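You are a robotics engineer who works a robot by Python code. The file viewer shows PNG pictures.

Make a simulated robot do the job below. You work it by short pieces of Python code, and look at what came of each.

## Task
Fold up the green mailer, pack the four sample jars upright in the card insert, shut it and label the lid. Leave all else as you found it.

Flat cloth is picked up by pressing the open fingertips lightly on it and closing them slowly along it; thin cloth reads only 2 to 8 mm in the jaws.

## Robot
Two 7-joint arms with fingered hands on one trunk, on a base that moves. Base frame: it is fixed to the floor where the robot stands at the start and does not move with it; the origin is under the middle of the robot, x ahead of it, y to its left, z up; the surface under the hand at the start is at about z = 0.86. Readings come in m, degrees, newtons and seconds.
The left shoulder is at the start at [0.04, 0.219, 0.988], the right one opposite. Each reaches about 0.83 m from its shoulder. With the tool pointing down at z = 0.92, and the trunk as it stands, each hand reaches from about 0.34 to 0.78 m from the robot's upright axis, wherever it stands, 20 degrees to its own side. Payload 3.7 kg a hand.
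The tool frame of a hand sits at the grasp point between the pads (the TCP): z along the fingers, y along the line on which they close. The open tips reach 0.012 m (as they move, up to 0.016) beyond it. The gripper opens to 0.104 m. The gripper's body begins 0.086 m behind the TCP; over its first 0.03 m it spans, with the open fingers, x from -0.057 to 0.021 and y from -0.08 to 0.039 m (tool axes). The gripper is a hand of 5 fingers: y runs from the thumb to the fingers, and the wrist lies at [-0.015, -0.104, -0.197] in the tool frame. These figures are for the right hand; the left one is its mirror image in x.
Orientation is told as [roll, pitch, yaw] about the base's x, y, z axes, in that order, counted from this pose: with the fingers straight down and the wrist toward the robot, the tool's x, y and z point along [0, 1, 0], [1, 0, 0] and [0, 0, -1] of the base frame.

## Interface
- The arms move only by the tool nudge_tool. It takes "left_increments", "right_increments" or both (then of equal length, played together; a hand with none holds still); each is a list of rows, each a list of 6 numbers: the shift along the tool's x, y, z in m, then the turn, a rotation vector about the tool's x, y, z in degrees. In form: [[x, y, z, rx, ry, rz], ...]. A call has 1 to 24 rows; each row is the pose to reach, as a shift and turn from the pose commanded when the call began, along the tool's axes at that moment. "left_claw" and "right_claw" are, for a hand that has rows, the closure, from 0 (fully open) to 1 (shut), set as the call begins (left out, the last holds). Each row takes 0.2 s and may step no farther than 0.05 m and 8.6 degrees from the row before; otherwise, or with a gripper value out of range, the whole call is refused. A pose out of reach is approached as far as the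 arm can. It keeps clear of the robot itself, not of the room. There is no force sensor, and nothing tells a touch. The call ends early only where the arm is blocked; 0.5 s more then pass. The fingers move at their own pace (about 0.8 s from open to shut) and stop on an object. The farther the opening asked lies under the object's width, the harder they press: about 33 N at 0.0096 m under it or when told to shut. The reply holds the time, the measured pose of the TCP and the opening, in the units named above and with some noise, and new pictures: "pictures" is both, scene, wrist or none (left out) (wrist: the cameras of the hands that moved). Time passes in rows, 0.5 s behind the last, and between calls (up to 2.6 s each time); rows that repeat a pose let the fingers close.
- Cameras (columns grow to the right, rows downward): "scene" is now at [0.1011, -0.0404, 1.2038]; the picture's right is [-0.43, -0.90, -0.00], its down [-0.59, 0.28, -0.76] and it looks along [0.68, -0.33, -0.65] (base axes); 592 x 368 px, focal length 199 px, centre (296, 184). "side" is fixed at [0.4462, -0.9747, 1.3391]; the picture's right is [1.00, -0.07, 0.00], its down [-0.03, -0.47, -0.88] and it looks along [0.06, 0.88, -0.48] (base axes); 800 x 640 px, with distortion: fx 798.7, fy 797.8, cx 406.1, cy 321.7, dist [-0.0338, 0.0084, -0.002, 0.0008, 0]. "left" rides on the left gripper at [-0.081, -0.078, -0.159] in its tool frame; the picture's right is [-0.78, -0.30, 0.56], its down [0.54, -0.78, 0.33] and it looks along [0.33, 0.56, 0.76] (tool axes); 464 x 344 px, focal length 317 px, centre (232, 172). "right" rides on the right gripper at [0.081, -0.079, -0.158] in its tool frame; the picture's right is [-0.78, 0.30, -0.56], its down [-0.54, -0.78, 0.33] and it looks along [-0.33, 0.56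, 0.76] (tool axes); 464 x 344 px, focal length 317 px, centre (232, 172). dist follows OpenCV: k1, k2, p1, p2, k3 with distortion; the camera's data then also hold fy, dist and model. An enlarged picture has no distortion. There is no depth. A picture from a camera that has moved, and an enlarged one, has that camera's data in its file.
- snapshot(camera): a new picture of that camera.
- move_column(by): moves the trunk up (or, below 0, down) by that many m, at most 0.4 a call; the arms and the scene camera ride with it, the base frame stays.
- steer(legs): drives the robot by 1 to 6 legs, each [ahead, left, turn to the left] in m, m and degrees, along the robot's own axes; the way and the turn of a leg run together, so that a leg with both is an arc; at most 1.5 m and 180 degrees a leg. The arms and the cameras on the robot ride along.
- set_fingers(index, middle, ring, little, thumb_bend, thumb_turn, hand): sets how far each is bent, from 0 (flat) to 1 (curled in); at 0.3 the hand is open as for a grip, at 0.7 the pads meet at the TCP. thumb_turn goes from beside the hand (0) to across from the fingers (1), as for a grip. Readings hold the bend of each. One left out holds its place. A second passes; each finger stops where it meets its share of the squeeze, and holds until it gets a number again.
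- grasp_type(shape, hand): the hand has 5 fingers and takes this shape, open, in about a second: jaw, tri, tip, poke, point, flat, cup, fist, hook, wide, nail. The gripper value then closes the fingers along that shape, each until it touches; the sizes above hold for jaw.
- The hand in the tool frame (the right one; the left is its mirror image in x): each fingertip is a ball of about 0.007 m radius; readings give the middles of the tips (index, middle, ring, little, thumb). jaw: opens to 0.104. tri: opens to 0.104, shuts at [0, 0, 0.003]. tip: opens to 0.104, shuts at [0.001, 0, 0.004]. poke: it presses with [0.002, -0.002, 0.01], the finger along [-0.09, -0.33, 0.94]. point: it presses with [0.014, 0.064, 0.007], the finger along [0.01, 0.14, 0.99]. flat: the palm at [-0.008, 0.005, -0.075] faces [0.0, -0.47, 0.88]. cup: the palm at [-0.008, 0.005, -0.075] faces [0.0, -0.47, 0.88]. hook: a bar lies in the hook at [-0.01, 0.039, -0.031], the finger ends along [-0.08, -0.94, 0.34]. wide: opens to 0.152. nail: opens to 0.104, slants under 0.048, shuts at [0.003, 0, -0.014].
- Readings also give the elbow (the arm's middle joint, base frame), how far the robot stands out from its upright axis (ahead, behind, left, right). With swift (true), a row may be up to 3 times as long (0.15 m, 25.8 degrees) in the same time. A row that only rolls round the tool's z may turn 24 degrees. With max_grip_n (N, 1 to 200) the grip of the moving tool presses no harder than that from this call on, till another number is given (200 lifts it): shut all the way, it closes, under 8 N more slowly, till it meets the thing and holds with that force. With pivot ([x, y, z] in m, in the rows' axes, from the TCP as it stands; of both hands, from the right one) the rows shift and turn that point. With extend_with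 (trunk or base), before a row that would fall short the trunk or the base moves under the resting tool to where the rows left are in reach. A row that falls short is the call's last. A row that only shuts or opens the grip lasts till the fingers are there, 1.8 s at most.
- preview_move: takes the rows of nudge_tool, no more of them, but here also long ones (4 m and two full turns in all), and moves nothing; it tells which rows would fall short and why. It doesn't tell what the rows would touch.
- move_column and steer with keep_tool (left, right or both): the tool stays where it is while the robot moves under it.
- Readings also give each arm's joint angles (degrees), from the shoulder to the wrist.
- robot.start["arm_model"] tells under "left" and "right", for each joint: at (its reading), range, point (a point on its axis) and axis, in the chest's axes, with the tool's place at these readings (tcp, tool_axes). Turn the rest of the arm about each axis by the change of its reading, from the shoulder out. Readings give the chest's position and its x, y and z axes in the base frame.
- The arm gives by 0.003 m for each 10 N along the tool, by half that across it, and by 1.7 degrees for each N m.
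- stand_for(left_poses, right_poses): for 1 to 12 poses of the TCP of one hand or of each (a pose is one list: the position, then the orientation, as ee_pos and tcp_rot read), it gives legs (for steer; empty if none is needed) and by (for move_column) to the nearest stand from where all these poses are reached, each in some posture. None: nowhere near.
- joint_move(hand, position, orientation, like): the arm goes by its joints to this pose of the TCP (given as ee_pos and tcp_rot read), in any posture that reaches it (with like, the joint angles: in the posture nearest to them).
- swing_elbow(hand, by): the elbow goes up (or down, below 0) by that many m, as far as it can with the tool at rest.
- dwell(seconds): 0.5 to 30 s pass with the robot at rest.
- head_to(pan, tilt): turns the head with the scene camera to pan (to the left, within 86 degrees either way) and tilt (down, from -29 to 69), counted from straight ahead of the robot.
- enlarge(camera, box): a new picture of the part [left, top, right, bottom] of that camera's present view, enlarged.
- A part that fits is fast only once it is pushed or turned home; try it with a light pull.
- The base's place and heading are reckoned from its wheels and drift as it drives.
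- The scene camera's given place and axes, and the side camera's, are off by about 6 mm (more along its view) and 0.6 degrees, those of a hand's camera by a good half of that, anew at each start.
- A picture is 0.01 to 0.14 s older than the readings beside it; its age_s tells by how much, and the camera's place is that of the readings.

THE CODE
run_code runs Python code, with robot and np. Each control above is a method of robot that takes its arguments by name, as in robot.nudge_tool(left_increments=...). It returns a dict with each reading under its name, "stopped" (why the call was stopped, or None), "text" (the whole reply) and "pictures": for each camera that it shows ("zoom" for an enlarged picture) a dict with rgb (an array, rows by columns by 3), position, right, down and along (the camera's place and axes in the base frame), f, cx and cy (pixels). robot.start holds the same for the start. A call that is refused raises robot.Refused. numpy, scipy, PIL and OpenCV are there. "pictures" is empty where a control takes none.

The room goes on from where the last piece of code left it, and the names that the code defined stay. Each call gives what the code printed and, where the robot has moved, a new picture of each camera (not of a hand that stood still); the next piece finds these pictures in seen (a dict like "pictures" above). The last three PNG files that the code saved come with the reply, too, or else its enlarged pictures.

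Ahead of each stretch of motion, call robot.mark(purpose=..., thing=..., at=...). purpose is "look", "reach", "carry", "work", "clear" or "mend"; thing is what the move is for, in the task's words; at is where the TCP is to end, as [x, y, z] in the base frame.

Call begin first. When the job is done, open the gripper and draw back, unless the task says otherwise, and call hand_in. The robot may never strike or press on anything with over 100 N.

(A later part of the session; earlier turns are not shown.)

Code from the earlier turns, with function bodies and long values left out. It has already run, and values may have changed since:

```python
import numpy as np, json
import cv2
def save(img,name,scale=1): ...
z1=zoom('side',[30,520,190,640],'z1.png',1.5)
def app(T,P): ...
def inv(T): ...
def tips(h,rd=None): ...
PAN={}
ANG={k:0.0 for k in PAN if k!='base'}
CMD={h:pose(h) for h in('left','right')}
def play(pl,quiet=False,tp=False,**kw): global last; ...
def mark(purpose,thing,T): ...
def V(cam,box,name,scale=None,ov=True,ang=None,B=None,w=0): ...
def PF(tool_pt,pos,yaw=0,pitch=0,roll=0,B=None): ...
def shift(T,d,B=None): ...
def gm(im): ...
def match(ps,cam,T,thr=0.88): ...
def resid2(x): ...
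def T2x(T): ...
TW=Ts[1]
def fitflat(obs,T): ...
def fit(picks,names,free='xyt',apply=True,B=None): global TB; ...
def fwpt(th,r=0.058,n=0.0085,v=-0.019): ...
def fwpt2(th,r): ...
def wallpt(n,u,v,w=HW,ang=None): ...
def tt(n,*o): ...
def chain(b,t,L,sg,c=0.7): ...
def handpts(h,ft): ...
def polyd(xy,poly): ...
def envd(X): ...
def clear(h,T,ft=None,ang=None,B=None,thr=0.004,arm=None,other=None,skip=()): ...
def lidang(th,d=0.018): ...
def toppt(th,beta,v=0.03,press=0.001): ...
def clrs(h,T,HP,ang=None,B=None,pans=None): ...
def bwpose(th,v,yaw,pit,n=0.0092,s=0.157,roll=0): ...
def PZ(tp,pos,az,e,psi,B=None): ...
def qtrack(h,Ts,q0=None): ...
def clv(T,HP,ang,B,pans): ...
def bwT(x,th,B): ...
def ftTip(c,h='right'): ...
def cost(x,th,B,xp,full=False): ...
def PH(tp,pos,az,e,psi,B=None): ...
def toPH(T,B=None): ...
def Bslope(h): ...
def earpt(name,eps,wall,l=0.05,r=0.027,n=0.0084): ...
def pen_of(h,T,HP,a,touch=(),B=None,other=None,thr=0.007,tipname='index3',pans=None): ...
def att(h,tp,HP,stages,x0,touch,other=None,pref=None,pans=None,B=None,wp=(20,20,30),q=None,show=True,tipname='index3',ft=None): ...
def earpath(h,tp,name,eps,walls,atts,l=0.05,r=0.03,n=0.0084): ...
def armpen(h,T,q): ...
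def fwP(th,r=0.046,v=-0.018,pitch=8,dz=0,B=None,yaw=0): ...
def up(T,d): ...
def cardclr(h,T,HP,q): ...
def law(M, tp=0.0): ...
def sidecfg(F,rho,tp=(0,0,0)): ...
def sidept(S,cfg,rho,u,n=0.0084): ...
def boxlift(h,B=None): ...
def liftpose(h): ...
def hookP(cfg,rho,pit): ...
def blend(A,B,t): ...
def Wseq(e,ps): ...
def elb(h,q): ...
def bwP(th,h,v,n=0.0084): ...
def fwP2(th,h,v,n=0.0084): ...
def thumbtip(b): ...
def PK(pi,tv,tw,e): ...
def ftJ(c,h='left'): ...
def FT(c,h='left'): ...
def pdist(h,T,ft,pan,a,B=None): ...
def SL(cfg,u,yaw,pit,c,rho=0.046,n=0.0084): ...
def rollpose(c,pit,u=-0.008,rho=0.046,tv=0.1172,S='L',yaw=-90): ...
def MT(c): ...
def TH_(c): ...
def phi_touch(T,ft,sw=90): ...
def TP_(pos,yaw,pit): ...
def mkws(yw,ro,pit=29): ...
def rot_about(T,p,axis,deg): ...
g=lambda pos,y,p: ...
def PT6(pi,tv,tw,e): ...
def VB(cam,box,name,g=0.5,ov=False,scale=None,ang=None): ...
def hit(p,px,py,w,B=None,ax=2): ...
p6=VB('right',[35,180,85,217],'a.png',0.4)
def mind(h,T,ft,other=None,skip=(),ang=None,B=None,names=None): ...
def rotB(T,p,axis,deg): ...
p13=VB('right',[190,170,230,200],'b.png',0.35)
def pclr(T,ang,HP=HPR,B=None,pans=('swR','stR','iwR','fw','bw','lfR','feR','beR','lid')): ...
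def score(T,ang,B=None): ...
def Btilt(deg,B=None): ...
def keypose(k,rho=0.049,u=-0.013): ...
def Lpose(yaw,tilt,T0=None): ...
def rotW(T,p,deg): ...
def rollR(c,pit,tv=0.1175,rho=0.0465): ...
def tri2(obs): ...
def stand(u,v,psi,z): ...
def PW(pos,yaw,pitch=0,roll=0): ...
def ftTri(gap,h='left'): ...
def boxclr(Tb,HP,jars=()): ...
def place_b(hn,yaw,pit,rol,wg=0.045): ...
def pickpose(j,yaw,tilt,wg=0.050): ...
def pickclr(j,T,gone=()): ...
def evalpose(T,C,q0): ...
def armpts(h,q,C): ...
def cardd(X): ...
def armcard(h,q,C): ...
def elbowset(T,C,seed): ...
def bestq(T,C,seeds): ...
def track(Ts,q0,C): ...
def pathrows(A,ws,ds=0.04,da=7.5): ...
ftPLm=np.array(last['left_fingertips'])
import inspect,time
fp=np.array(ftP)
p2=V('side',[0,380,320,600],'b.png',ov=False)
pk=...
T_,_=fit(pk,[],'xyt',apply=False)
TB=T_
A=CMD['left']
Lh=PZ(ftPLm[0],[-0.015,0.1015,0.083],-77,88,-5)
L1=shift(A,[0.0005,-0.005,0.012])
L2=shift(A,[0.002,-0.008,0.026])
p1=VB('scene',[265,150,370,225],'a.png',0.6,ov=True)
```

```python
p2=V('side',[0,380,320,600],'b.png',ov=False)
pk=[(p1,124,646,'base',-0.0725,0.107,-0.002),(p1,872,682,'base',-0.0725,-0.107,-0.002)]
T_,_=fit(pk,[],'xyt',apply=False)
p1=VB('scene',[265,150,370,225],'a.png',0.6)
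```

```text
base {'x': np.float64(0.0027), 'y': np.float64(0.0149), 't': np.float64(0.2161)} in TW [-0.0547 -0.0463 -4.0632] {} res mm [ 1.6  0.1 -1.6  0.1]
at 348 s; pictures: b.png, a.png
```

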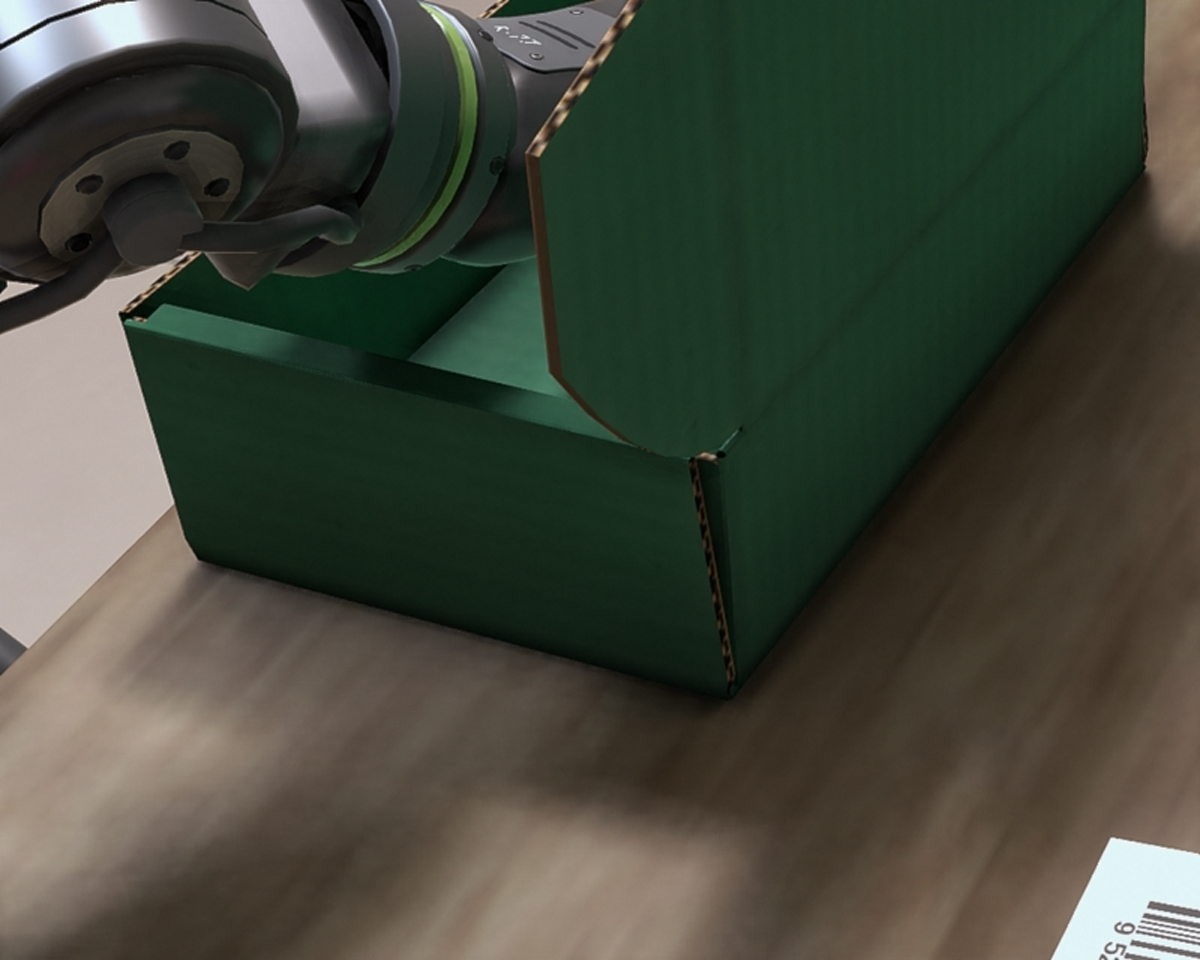

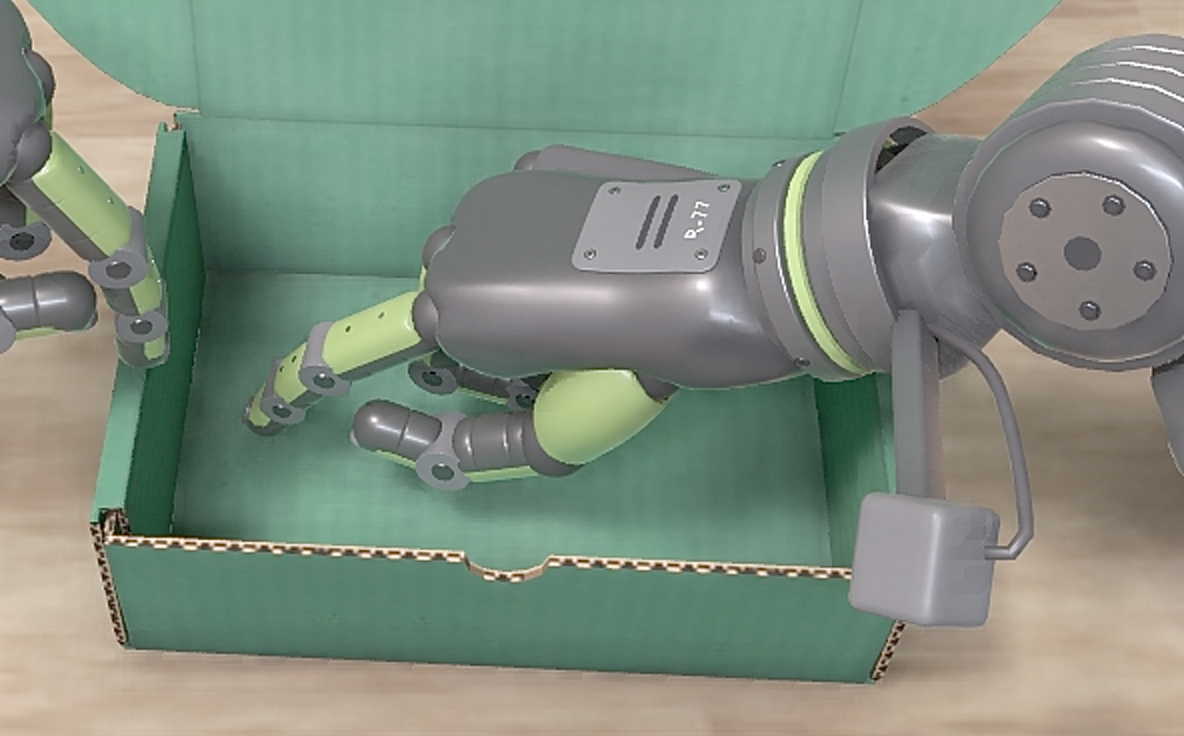

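```python
pk+=[(p2,731,698,'base',0.0717,-0.1088,-0.002),(p2,199,559,'base',-0.0705,-0.1088,-0.002),(p2,1145,170,'base',0.0725,0.108,-0.002)]
T_,_=fit(pk,[],'xyt',apply=True)
Lh=PZ(ftPLm[0],[-0.012,0.1015,0.087],-77,88,-5)
W3=PF(fp[0],[-0.002,0.0915,0.0155],73.5,15)
mark('reach','left inner wall of the green mailer',W3)
A=CMD['left'];L1=shift(A,[0,0,0.006])
play({'left':[L1,blend(L1,Lh,0.5),Lh],'right':[blend(CMD['right'],W3,t) for t in (0.4,0.8,1)]},tp=True)
p1=VB('scene',[255,150,345,220],'a.png',0.6,ov=True)
p3=VB('right',[165,110,245,170],'c.png',0.35)
```

```text
base {'x': np.float64(0.0019), 'y': np.float64(0.0148), 't': np.float64(0.2437)} in TW [-0.0555 -0.0463 -4.0356] {} res mm [ 1.6  0.9 -1.4  0.8 -0.2  0.5  1.1  0.3  0.4 -0. ]
t=350.3 stop=None chest z 1.171
 left [-0.0195  0.1679  0.0839] rpy [ -0.3  -1.8 -71.8] err(mm,deg) [-0.9  1.6 -0.8] [0.1 0.2 0.2] gap 0.0000 point q [ 103.   53. -112.  110.  113.  -41.  -31.] elb [-0.24  0.49  0.35]
    bend [0.29, 1.0, 1.0, 1.0, 0.98, 0.87] tips(tool) [[-0.0143, 0.0624, -0.0004], [0.0107, -0.0072, -0.0571], [0.0248, -0.0102, -0.0624], [0.0369, -0.0104, -0.0668], [-0.0187, 0.0307, -0.0274]]
    tips(box) [[-0.0136, 0.1042, 0.0863], [-0.0119, 0.1799, 0.1407], [0.0005, 0.1873, 0.1458], [0.0119, 0.1914, 0.1501], [-0.0278, 0.1338, 0.1123]]
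 right [-0.005   0.029   0.0005] rpy [  0.1 -14.8  73.2] err(mm,deg) [ 0.4 -0.   1. ] [-0.2  0.1 -0.2] gap 0.0001 point q [ 30.  26. -39. 108.  62. -64. -23.] elb [-0.22 -0.33  0.07]
    bend [0.28, 1.0, 1.0, 1.0, 0.99, 0.87] tips(tool) [[0.0141, 0.0634, 0.0008], [-0.01, -0.0072, -0.0575], [-0.025, -0.0086, -0.0619], [-0.0367, -0.0102, -0.0669], [0.0179, 0.0308, -0.0262]]
    tips(box) [[-0.0008, 0.0919, 0.0159], [-0.0016, 0.0053, 0.0542], [0.012, -0.0014, 0.0581], [0.0224, -0.0074, 0.0625], [-0.0155, 0.0562, 0.0337]]
at 350 s; pictures: scene, right, left, side, a.png, c.png
```

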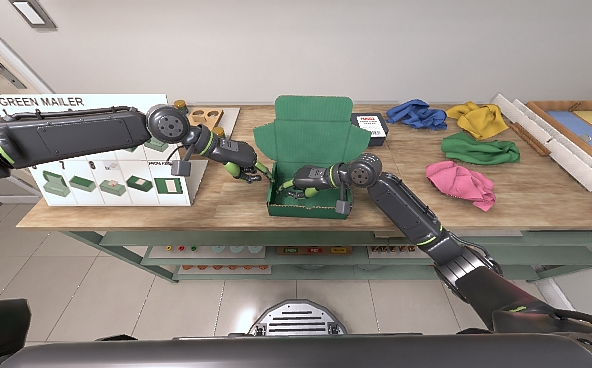

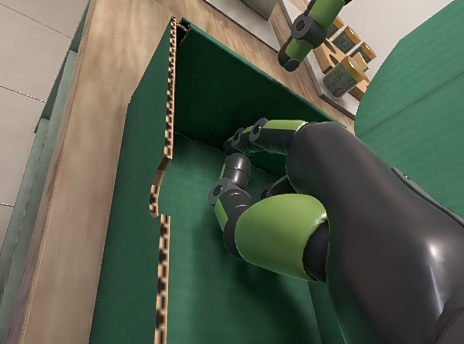

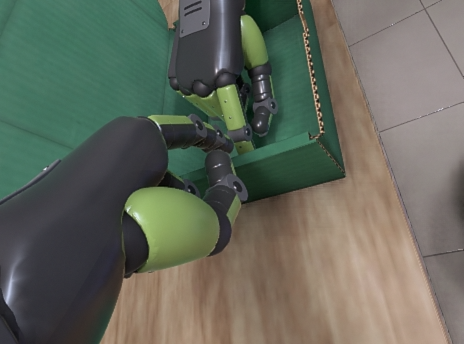

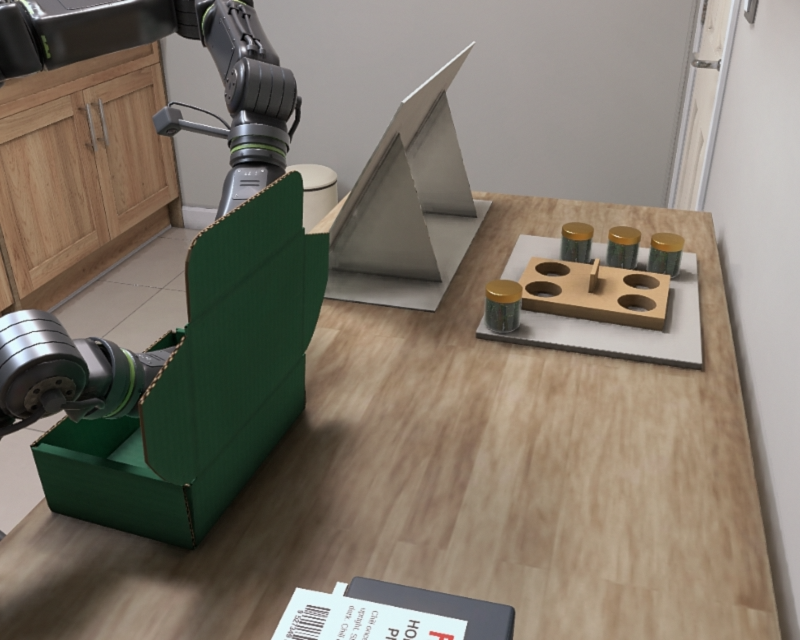

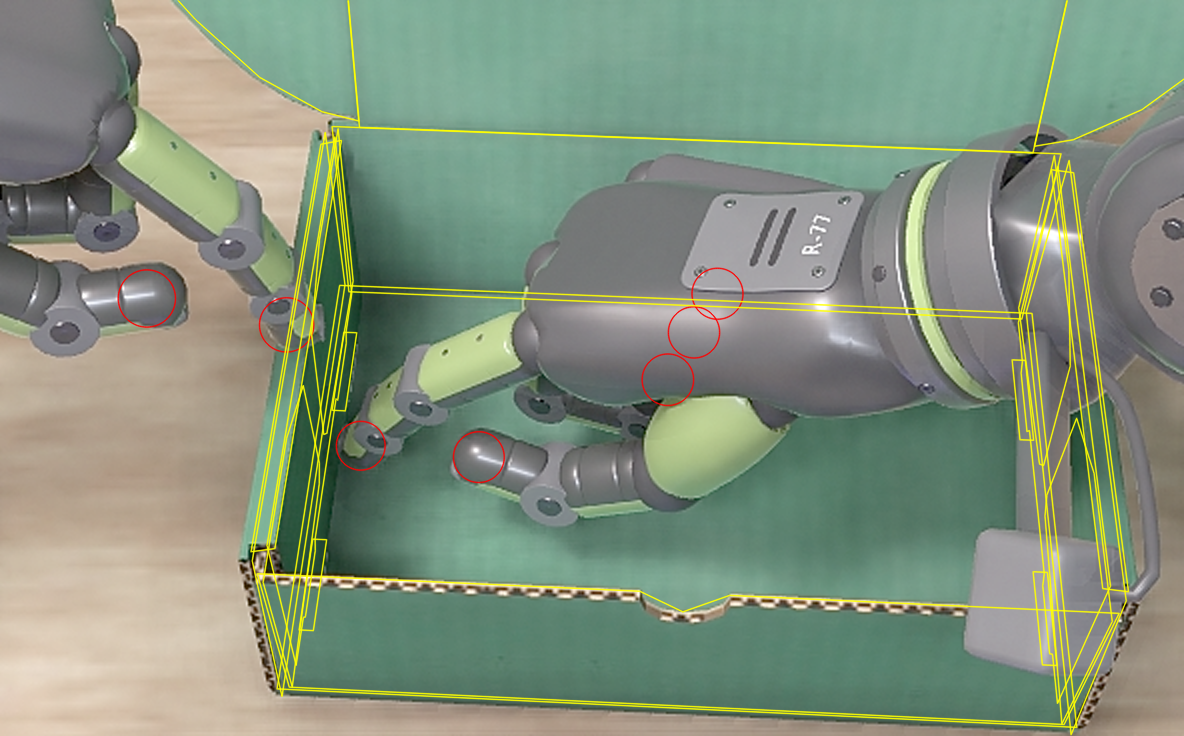

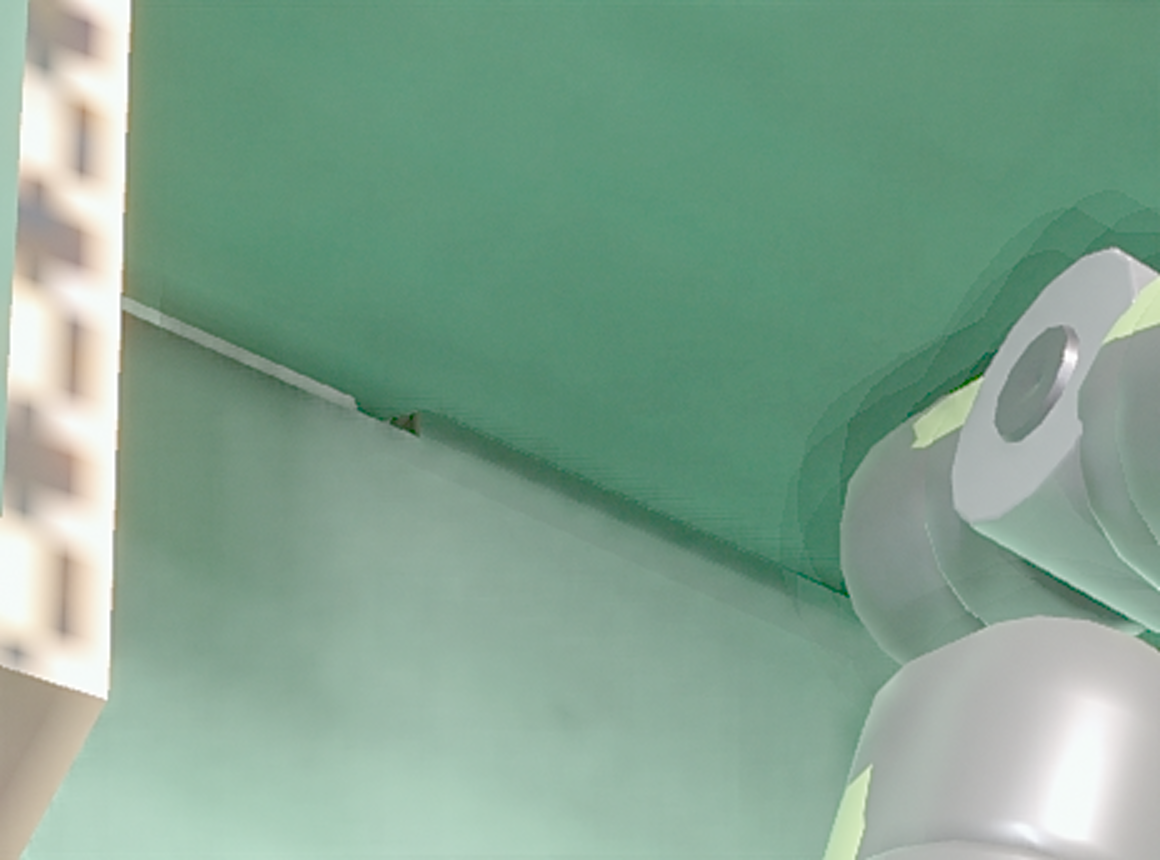

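```python
A=CMD['left'];Rr=CMD['right']
Ls=[shift(A,d) for d in ([0.001,-0.002,-0.006],[0.001,-0.002,-0.010],[0.0005,0.0005,-0.017],[0,0.002,-0.022],[0,0.0025,-0.026],[0,0.004,-0.031])]
Rs=[shift(Rr,d) for d in ([0,0,0],[0,0.001,0],[0,0.002,0],[0,0.005,-0.001],[0,0.0075,-0.002],[0,0.009,-0.003])]
mark('work','left side wall tabs',Ls[-1])
play({'left':Ls,'right':Rs},tp=True)
p1=VB('scene',[255,150,345,220],'a.png',0.6)
p3=VB('right',[165,110,245,170],'c.png',0.35)
```

```text
t=352.0 stop=None chest z 1.173
 left [-0.0199  0.1709  0.0547] rpy [ -0.3  -1.8 -71.9] err(mm,deg) [-1.3  0.6  1. ] [0.1 0.2 0.1] gap 0.0962 point q [  99.   53. -113.  109.  111.  -38.  -33.] elb [-0.23  0.49  0.33]
    bend [0.29, 1.0, 1.0, 1.0, 0.98, 0.87] tips(tool) [[-0.0131, 0.0623, 0.0004], [0.0107, -0.0072, -0.0571], [0.0248, -0.0102, -0.0624], [0.0369, -0.0104, -0.0668], [-0.0187, 0.0307, -0.0274]]
    tips(box) [[-0.013, 0.1076, 0.0563], [-0.0123, 0.1828, 0.1115], [0.0002, 0.1902, 0.1166], [0.0116, 0.1943, 0.1209], [-0.0283, 0.1368, 0.0831]]
 right [-0.0055  0.0381 -0.0044] rpy [  0.1 -14.8  73.2] err(mm,deg) [-0.1  0.1 -0.9] [-0.2  0.1 -0.2] gap 0.0001 point q [ 30.  25. -40. 107.  60. -64. -23.] elb [-0.22 -0.32  0.06]
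    bend [0.29, 1.0, 1.0, 1.0, 0.99, 0.87] tips(tool) [[0.0141, 0.0634, 0.0008], [-0.01, -0.0072, -0.0575], [-0.025, -0.0086, -0.0619], [-0.0367, -0.0102, -0.0669], [0.0179, 0.0308, -0.0262]]
    tips(box) [[-0.0013, 0.101, 0.011], [-0.0021, 0.0145, 0.0493], [0.0116, 0.0078, 0.0532], [0.022, 0.0017, 0.0576], [-0.0159, 0.0653, 0.0288]]
at 352 s; pictures: scene, right, left, side, a.png, c.png
```

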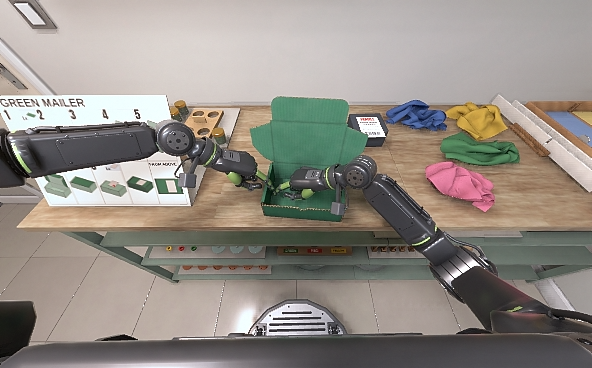

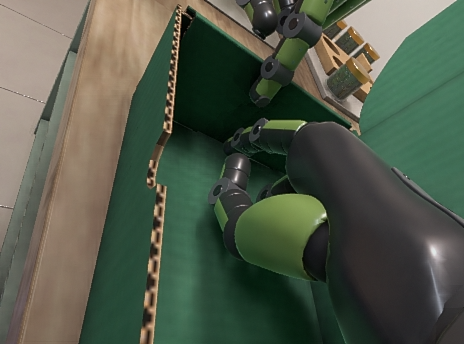

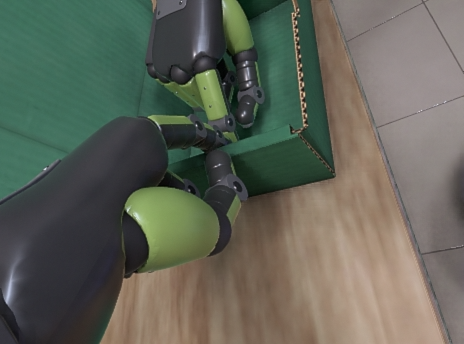

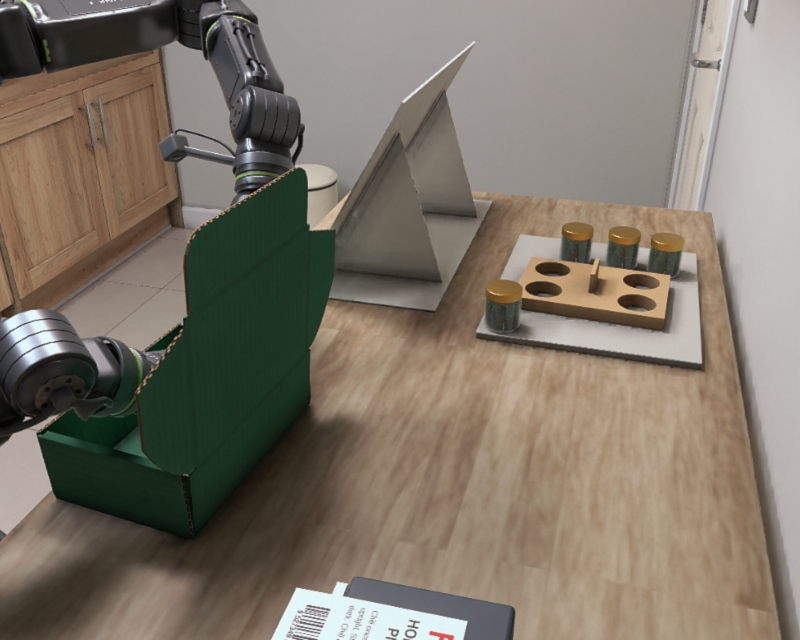

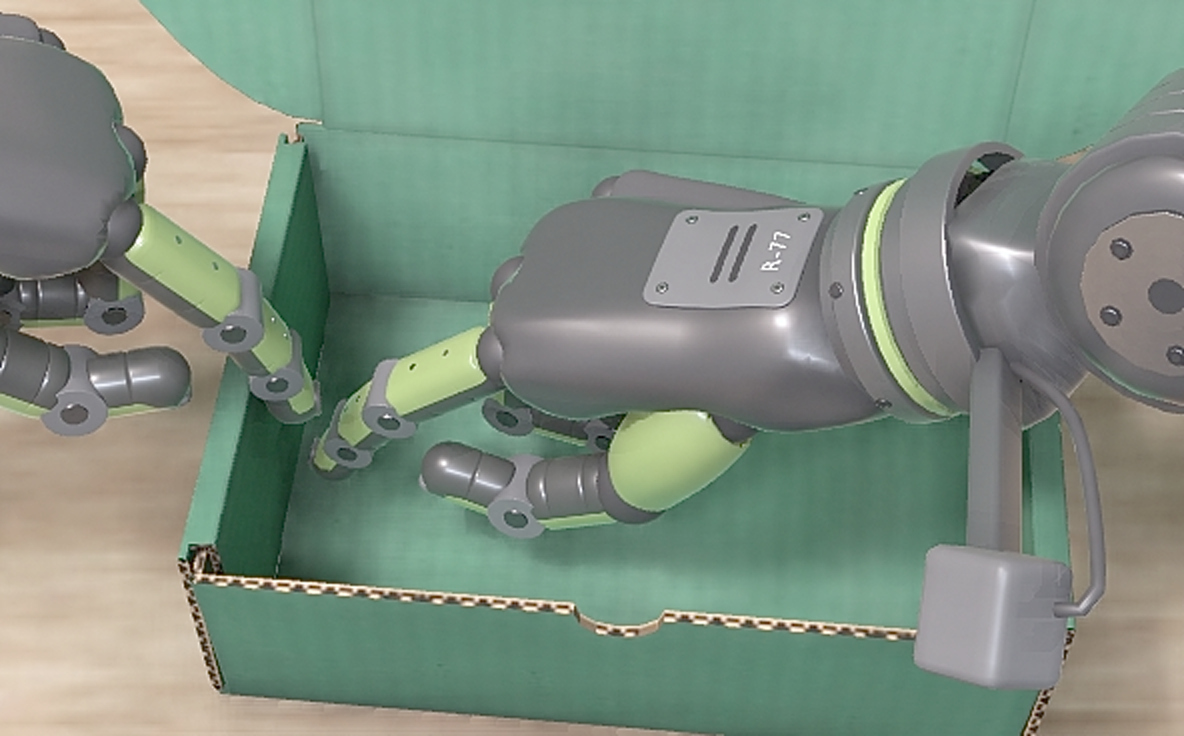

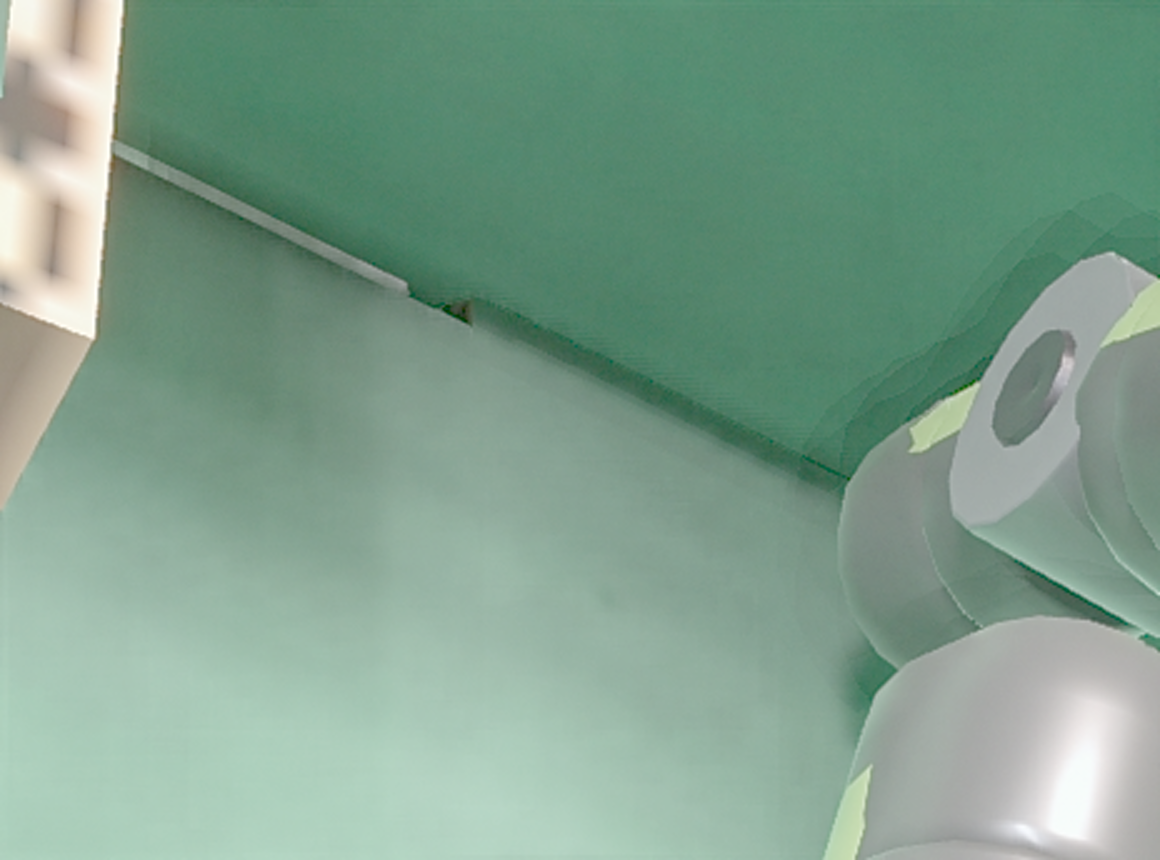

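```python
pics={}
for k,v in list(globals().items()):
    if isinstance(v,dict) and 'rgb' in v: pics[k]=v
    elif isinstance(v,dict) and 'pictures' in v and isinstance(v['pictures'],dict):
        for c,p in v['pictures'].items(): pics[k+'.'+c]=p
for k,p in pics.items():
    print(k,p['rgb'].shape,round(p['f']),np.round(app(inv(TW),np.array(p['position'])),2))
import os,glob
print(sorted((round(os.path.getmtime(f)-time.time()),f) for f in glob.glob('*.png')))
ths=[]
for k,p in pics.items():
    im=cv2.resize(p['rgb'],(290,215));im=(255*(im/255.)**0.6).astype(np.uint8).copy();cv2.putText(im,k,(4,18),0,0.6,(255,0,0),2);ths.append(im)
while len(ths)%6: ths.append(np.zeros_like(ths[0]))
save(np.vstack([np.hstack(ths[i:i+6]) for i in range(0,len(ths),6)]),'a.png')
```

```text
p (344, 464, 3) 317 [-0.15 -0.24  0.19]
z1 (640, 800, 3) 3887 [ 0.3  -0.59  0.48]
z2 (640, 800, 3) 4184 [ 0.3  -0.59  0.48]
z3 (368, 592, 3) 916 [-0.33  0.18  0.34]
sc (368, 592, 3) 199 [-0.33  0.18  0.34]
sd (640, 800, 3) 799 [ 0.3  -0.59  0.48]
za (640, 800, 3) 9255 [ 0.3  -0.59  0.48]
zb (344, 464, 3) 1556 [-0.05  0.03  0.39]
zc (640, 800, 3) 9127 [ 0.3  -0.59  0.48]
zl (344, 464, 3) 1362 [-0.09  0.25  0.39]
zl2 (344, 464, 3) 1470 [-0.09  0.25  0.39]
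zs (640, 800, 3) 4892 [ 0.3  -0.59  0.48]
a_lab (368, 592, 3) 1222 [-0.33  0.18  0.34]
a_tray (344, 464, 3) 668 [-0.09  0.25  0.4 ]
a_tray2 (640, 800, 3) 2444 [ 0.3  -0.59  0.48]
sdf (640, 800, 3) 799 [ 0.3  -0.59  0.48]
scf (368, 592, 3) 199 [-0.33  0.18  0.34]
b_lab (640, 800, 3) 2264 [ 0.3  -0.59  0.48]
p1 (368, 592, 3) 1047 [-0.4  -0.01  0.51]
p2 (640, 800, 3) 1960 [ 0.3  -0.58  0.48]
p3 (344, 464, 3) 1816 [-0.17 -0.09  0.13]
p4 (344, 464, 3) 1090 [-0.14 -0.23  0.19]
pa (344, 464, 3) 4540 [-0.18  0.18  0.22]
pb (344, 464, 3) 2724 [-0.18  0.18  0.22]
pc (344, 464, 3) 2421 [-0.15 -0.23  0.2 ]
pd (640, 800, 3) 2816 [ 0.3  -0.58  0.48]
p5 (368, 592, 3) 1128 [-0.4  -0.01  0.5 ]
p6 (344, 464, 3) 2939 [-0.15 -0.24  0.15]
p7 (344, 464, 3) 1816 [-0.14  0.14  0.18]
p8 (344, 464, 3) 1090 [-0.14  0.14  0.18]
p9 (344, 464, 3) 778 [-0.15 -0.24  0.15]
p10 (368, 592, 3) 2443 [-0.4  -0.01  0.5 ]
p11 (344, 464, 3) 990 [-0.22 -0.07  0.25]
p12 (640, 800, 3) 1568 [ 0.3  -0.58  0.48]
p13 (344, 464, 3) 3632 [-0.22 -0.08  0.22]
p14 (368, 592, 3) 3187 [-0.4  -0.01  0.5 ]
[(-12006, 'o3.png'), (-11497, 'o0.png'), (-11496, 'o1.png'), (-11495, 'o2.png'), (-9359, 'z2.png'), (-9356, 'z3.png'), (-9088, 'z1.png'), (-130, 'b.png'), (-89, 'a.png'), (-87, 'c.png')]
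at 352 s; pictures: a.png
```

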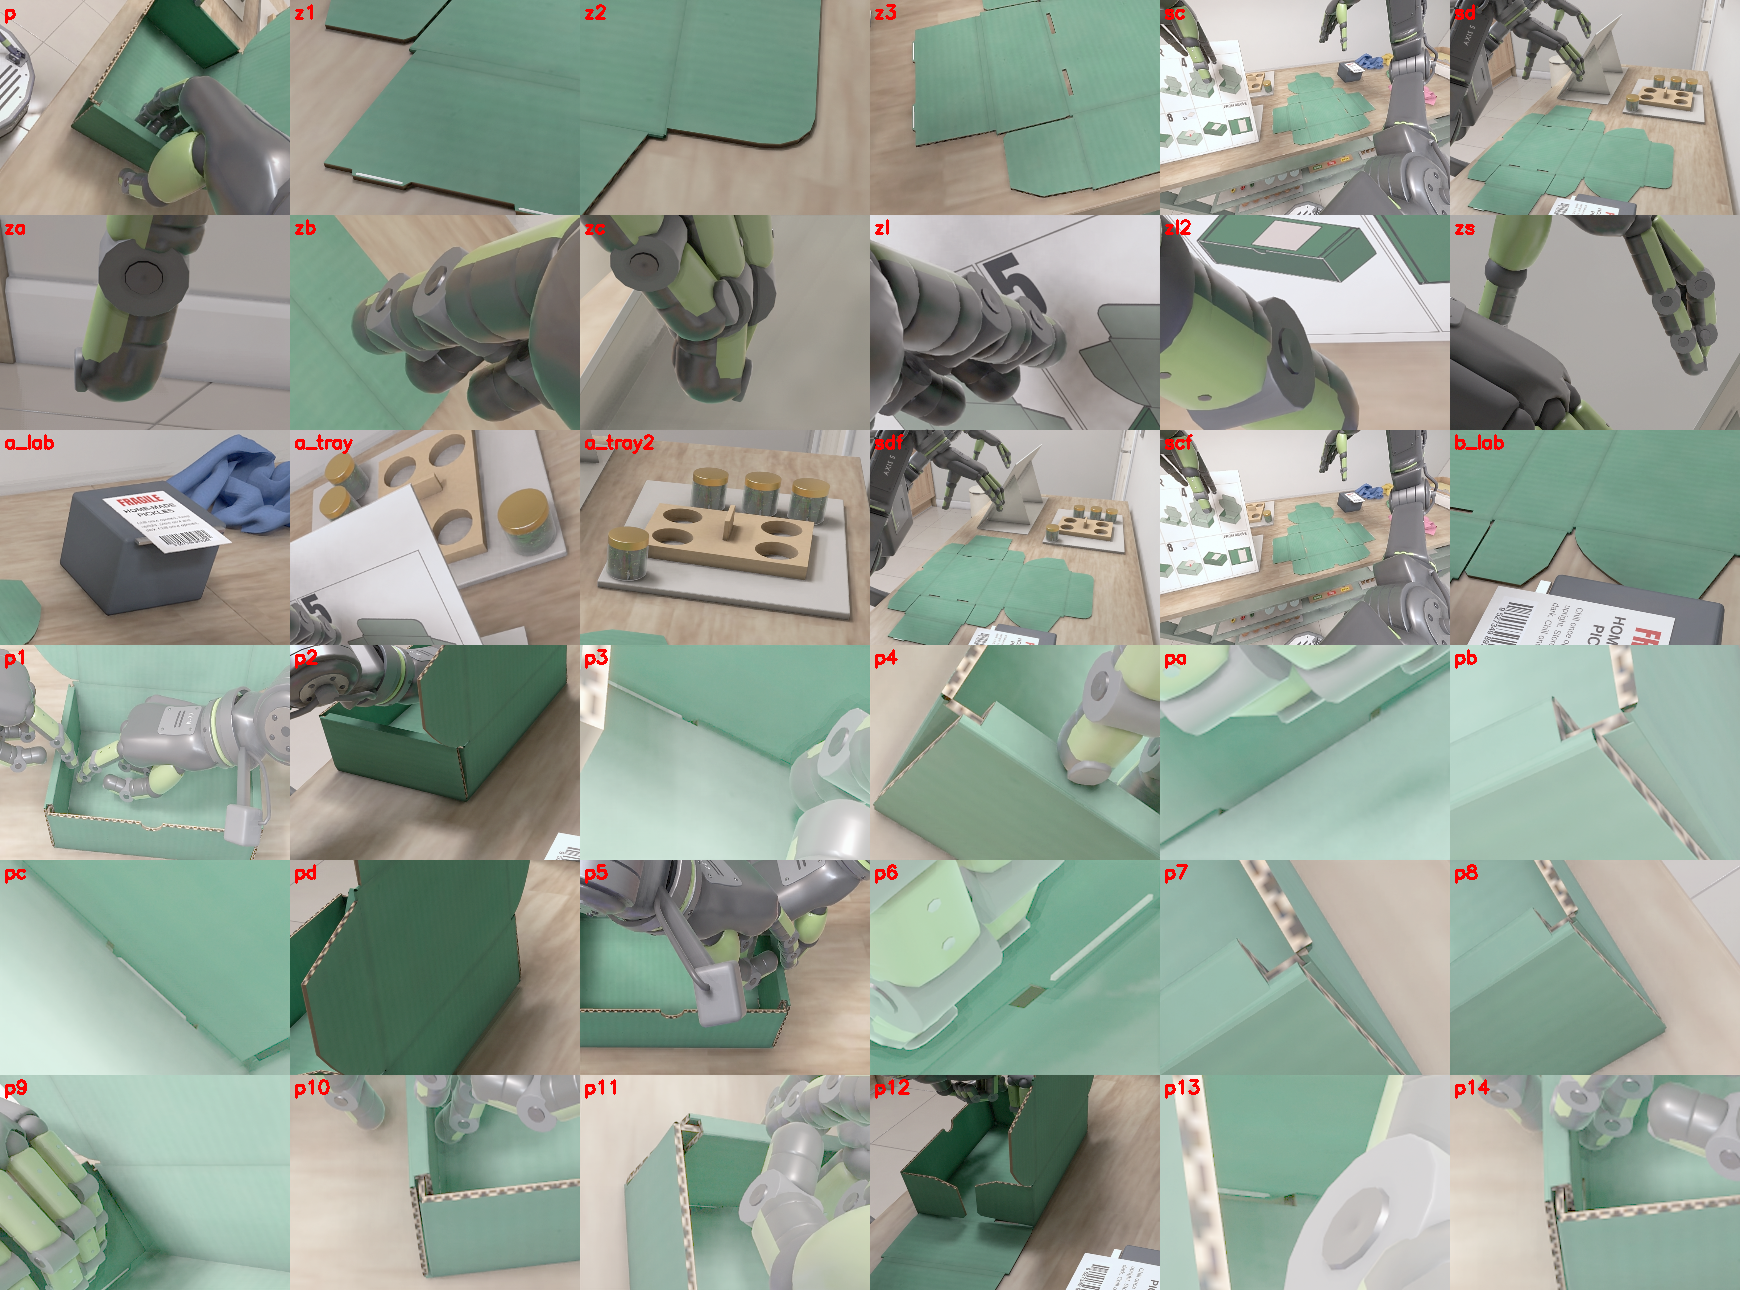

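```python
im=z1['rgb'][470:620,130:380];save(cv2.resize((255*(im/255.)**0.6).astype(np.uint8),None,fx=5,fy=5,interpolation=cv2.INTER_CUBIC),'a.png')
save(cv2.resize(p6['rgb'],None,fx=2.5,fy=2.5,interpolation=cv2.INTER_CUBIC),'b.png')
save(cv2.resize(p13['rgb'],None,fx=2.5,fy=2.5,interpolation=cv2.INTER_CUBIC),'c.png')
print(PAN['iwL'],PAN['stL'])
```

```text
{'par': 'stL', 'p': array([ 0.    ,  0.1833, -0.0014]), 'ax': (1, 0, 0), 'poly': array([[-0.0697,  0.1833],
       [-0.0659,  0.2493],
       [-0.0508,  0.2493],
       [-0.0488,  0.2525],
       [-0.0269,  0.2525],
       [-0.0249,  0.2493],
       [ 0.0249,  0.2493],
       [ 0.0269,  0.2525],
       [ 0.0488,  0.2525],
       [ 0.0508,  0.2493],
       [ 0.0659,  0.2493],
       [ 0.0697,  0.1833]])} {'par': 'swL', 'p': array([ 0.    ,  0.1768, -0.0014]), 'ax': (1, 0, 0), 'poly': array([[-0.0697,  0.1768],
       [-0.0697,  0.1833],
       [ 0.0697,  0.1833],
       [ 0.0697,  0.1768]])}
at 352 s; pictures: a.png, b.png, c.png
```

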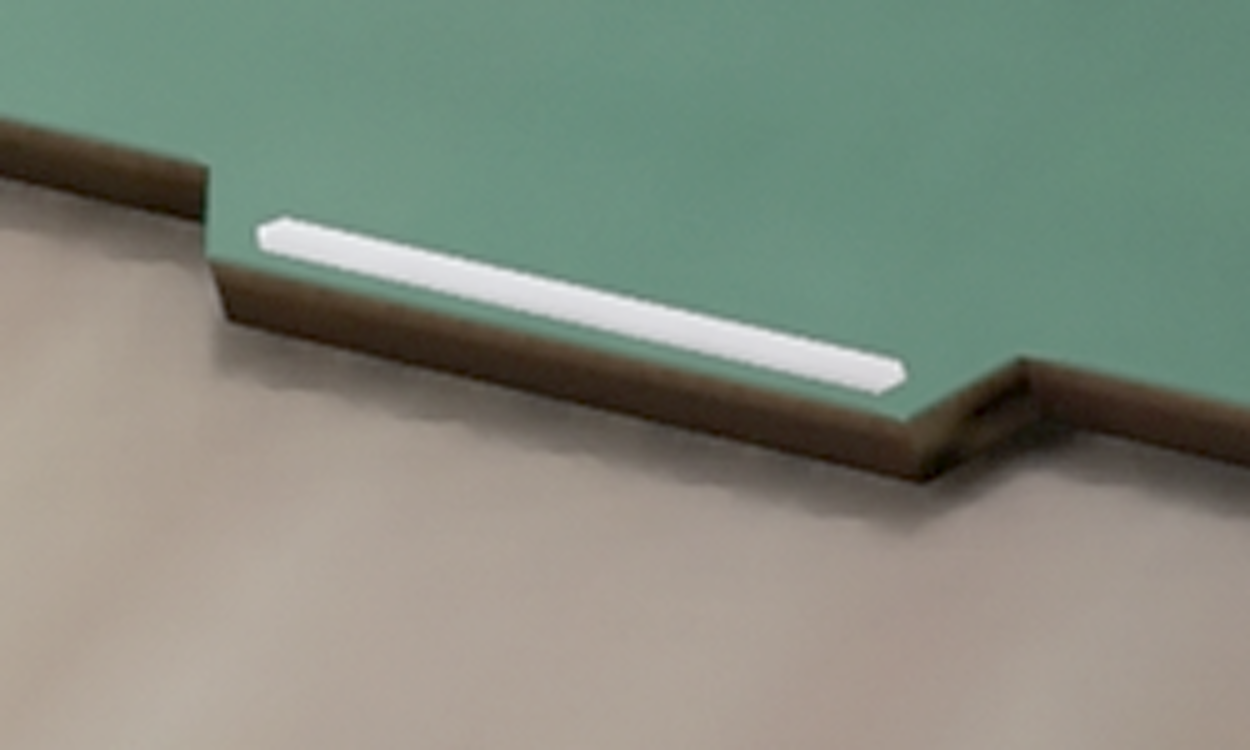

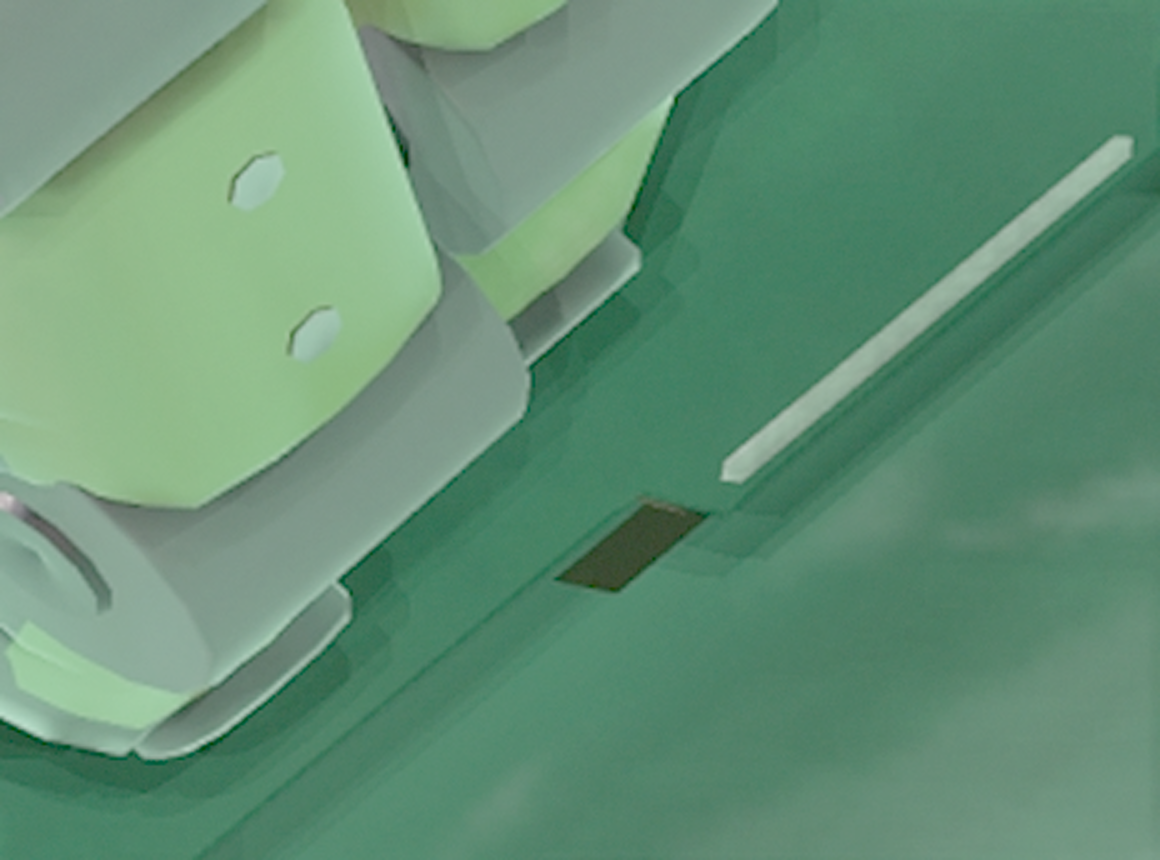

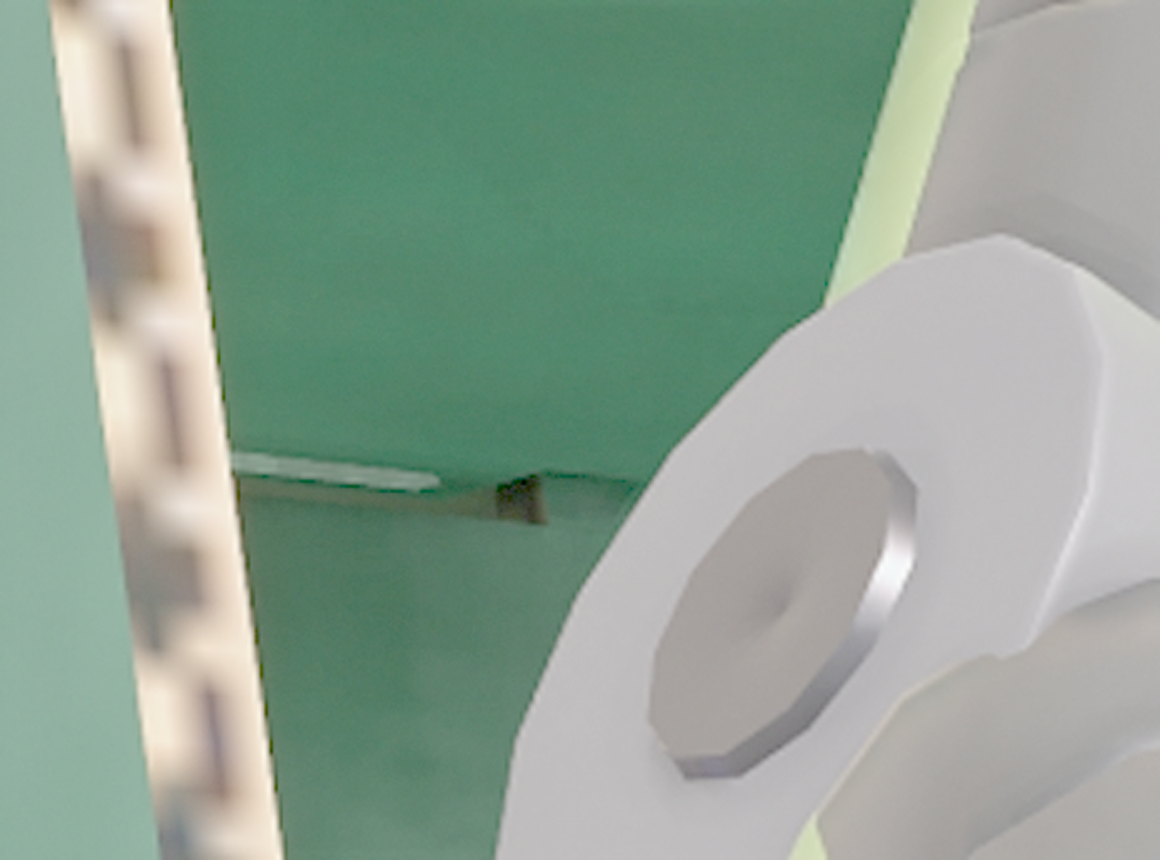

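```python
VB('scene',[322,186,346,210],'a.png',0.45)
VB('left',[245,0,305,45],'b.png',0.4)
VB('scene',[266,180,296,208],'c.png',0.4)
```

```text
at 352 s; pictures: a.png, b.png, c.png
```

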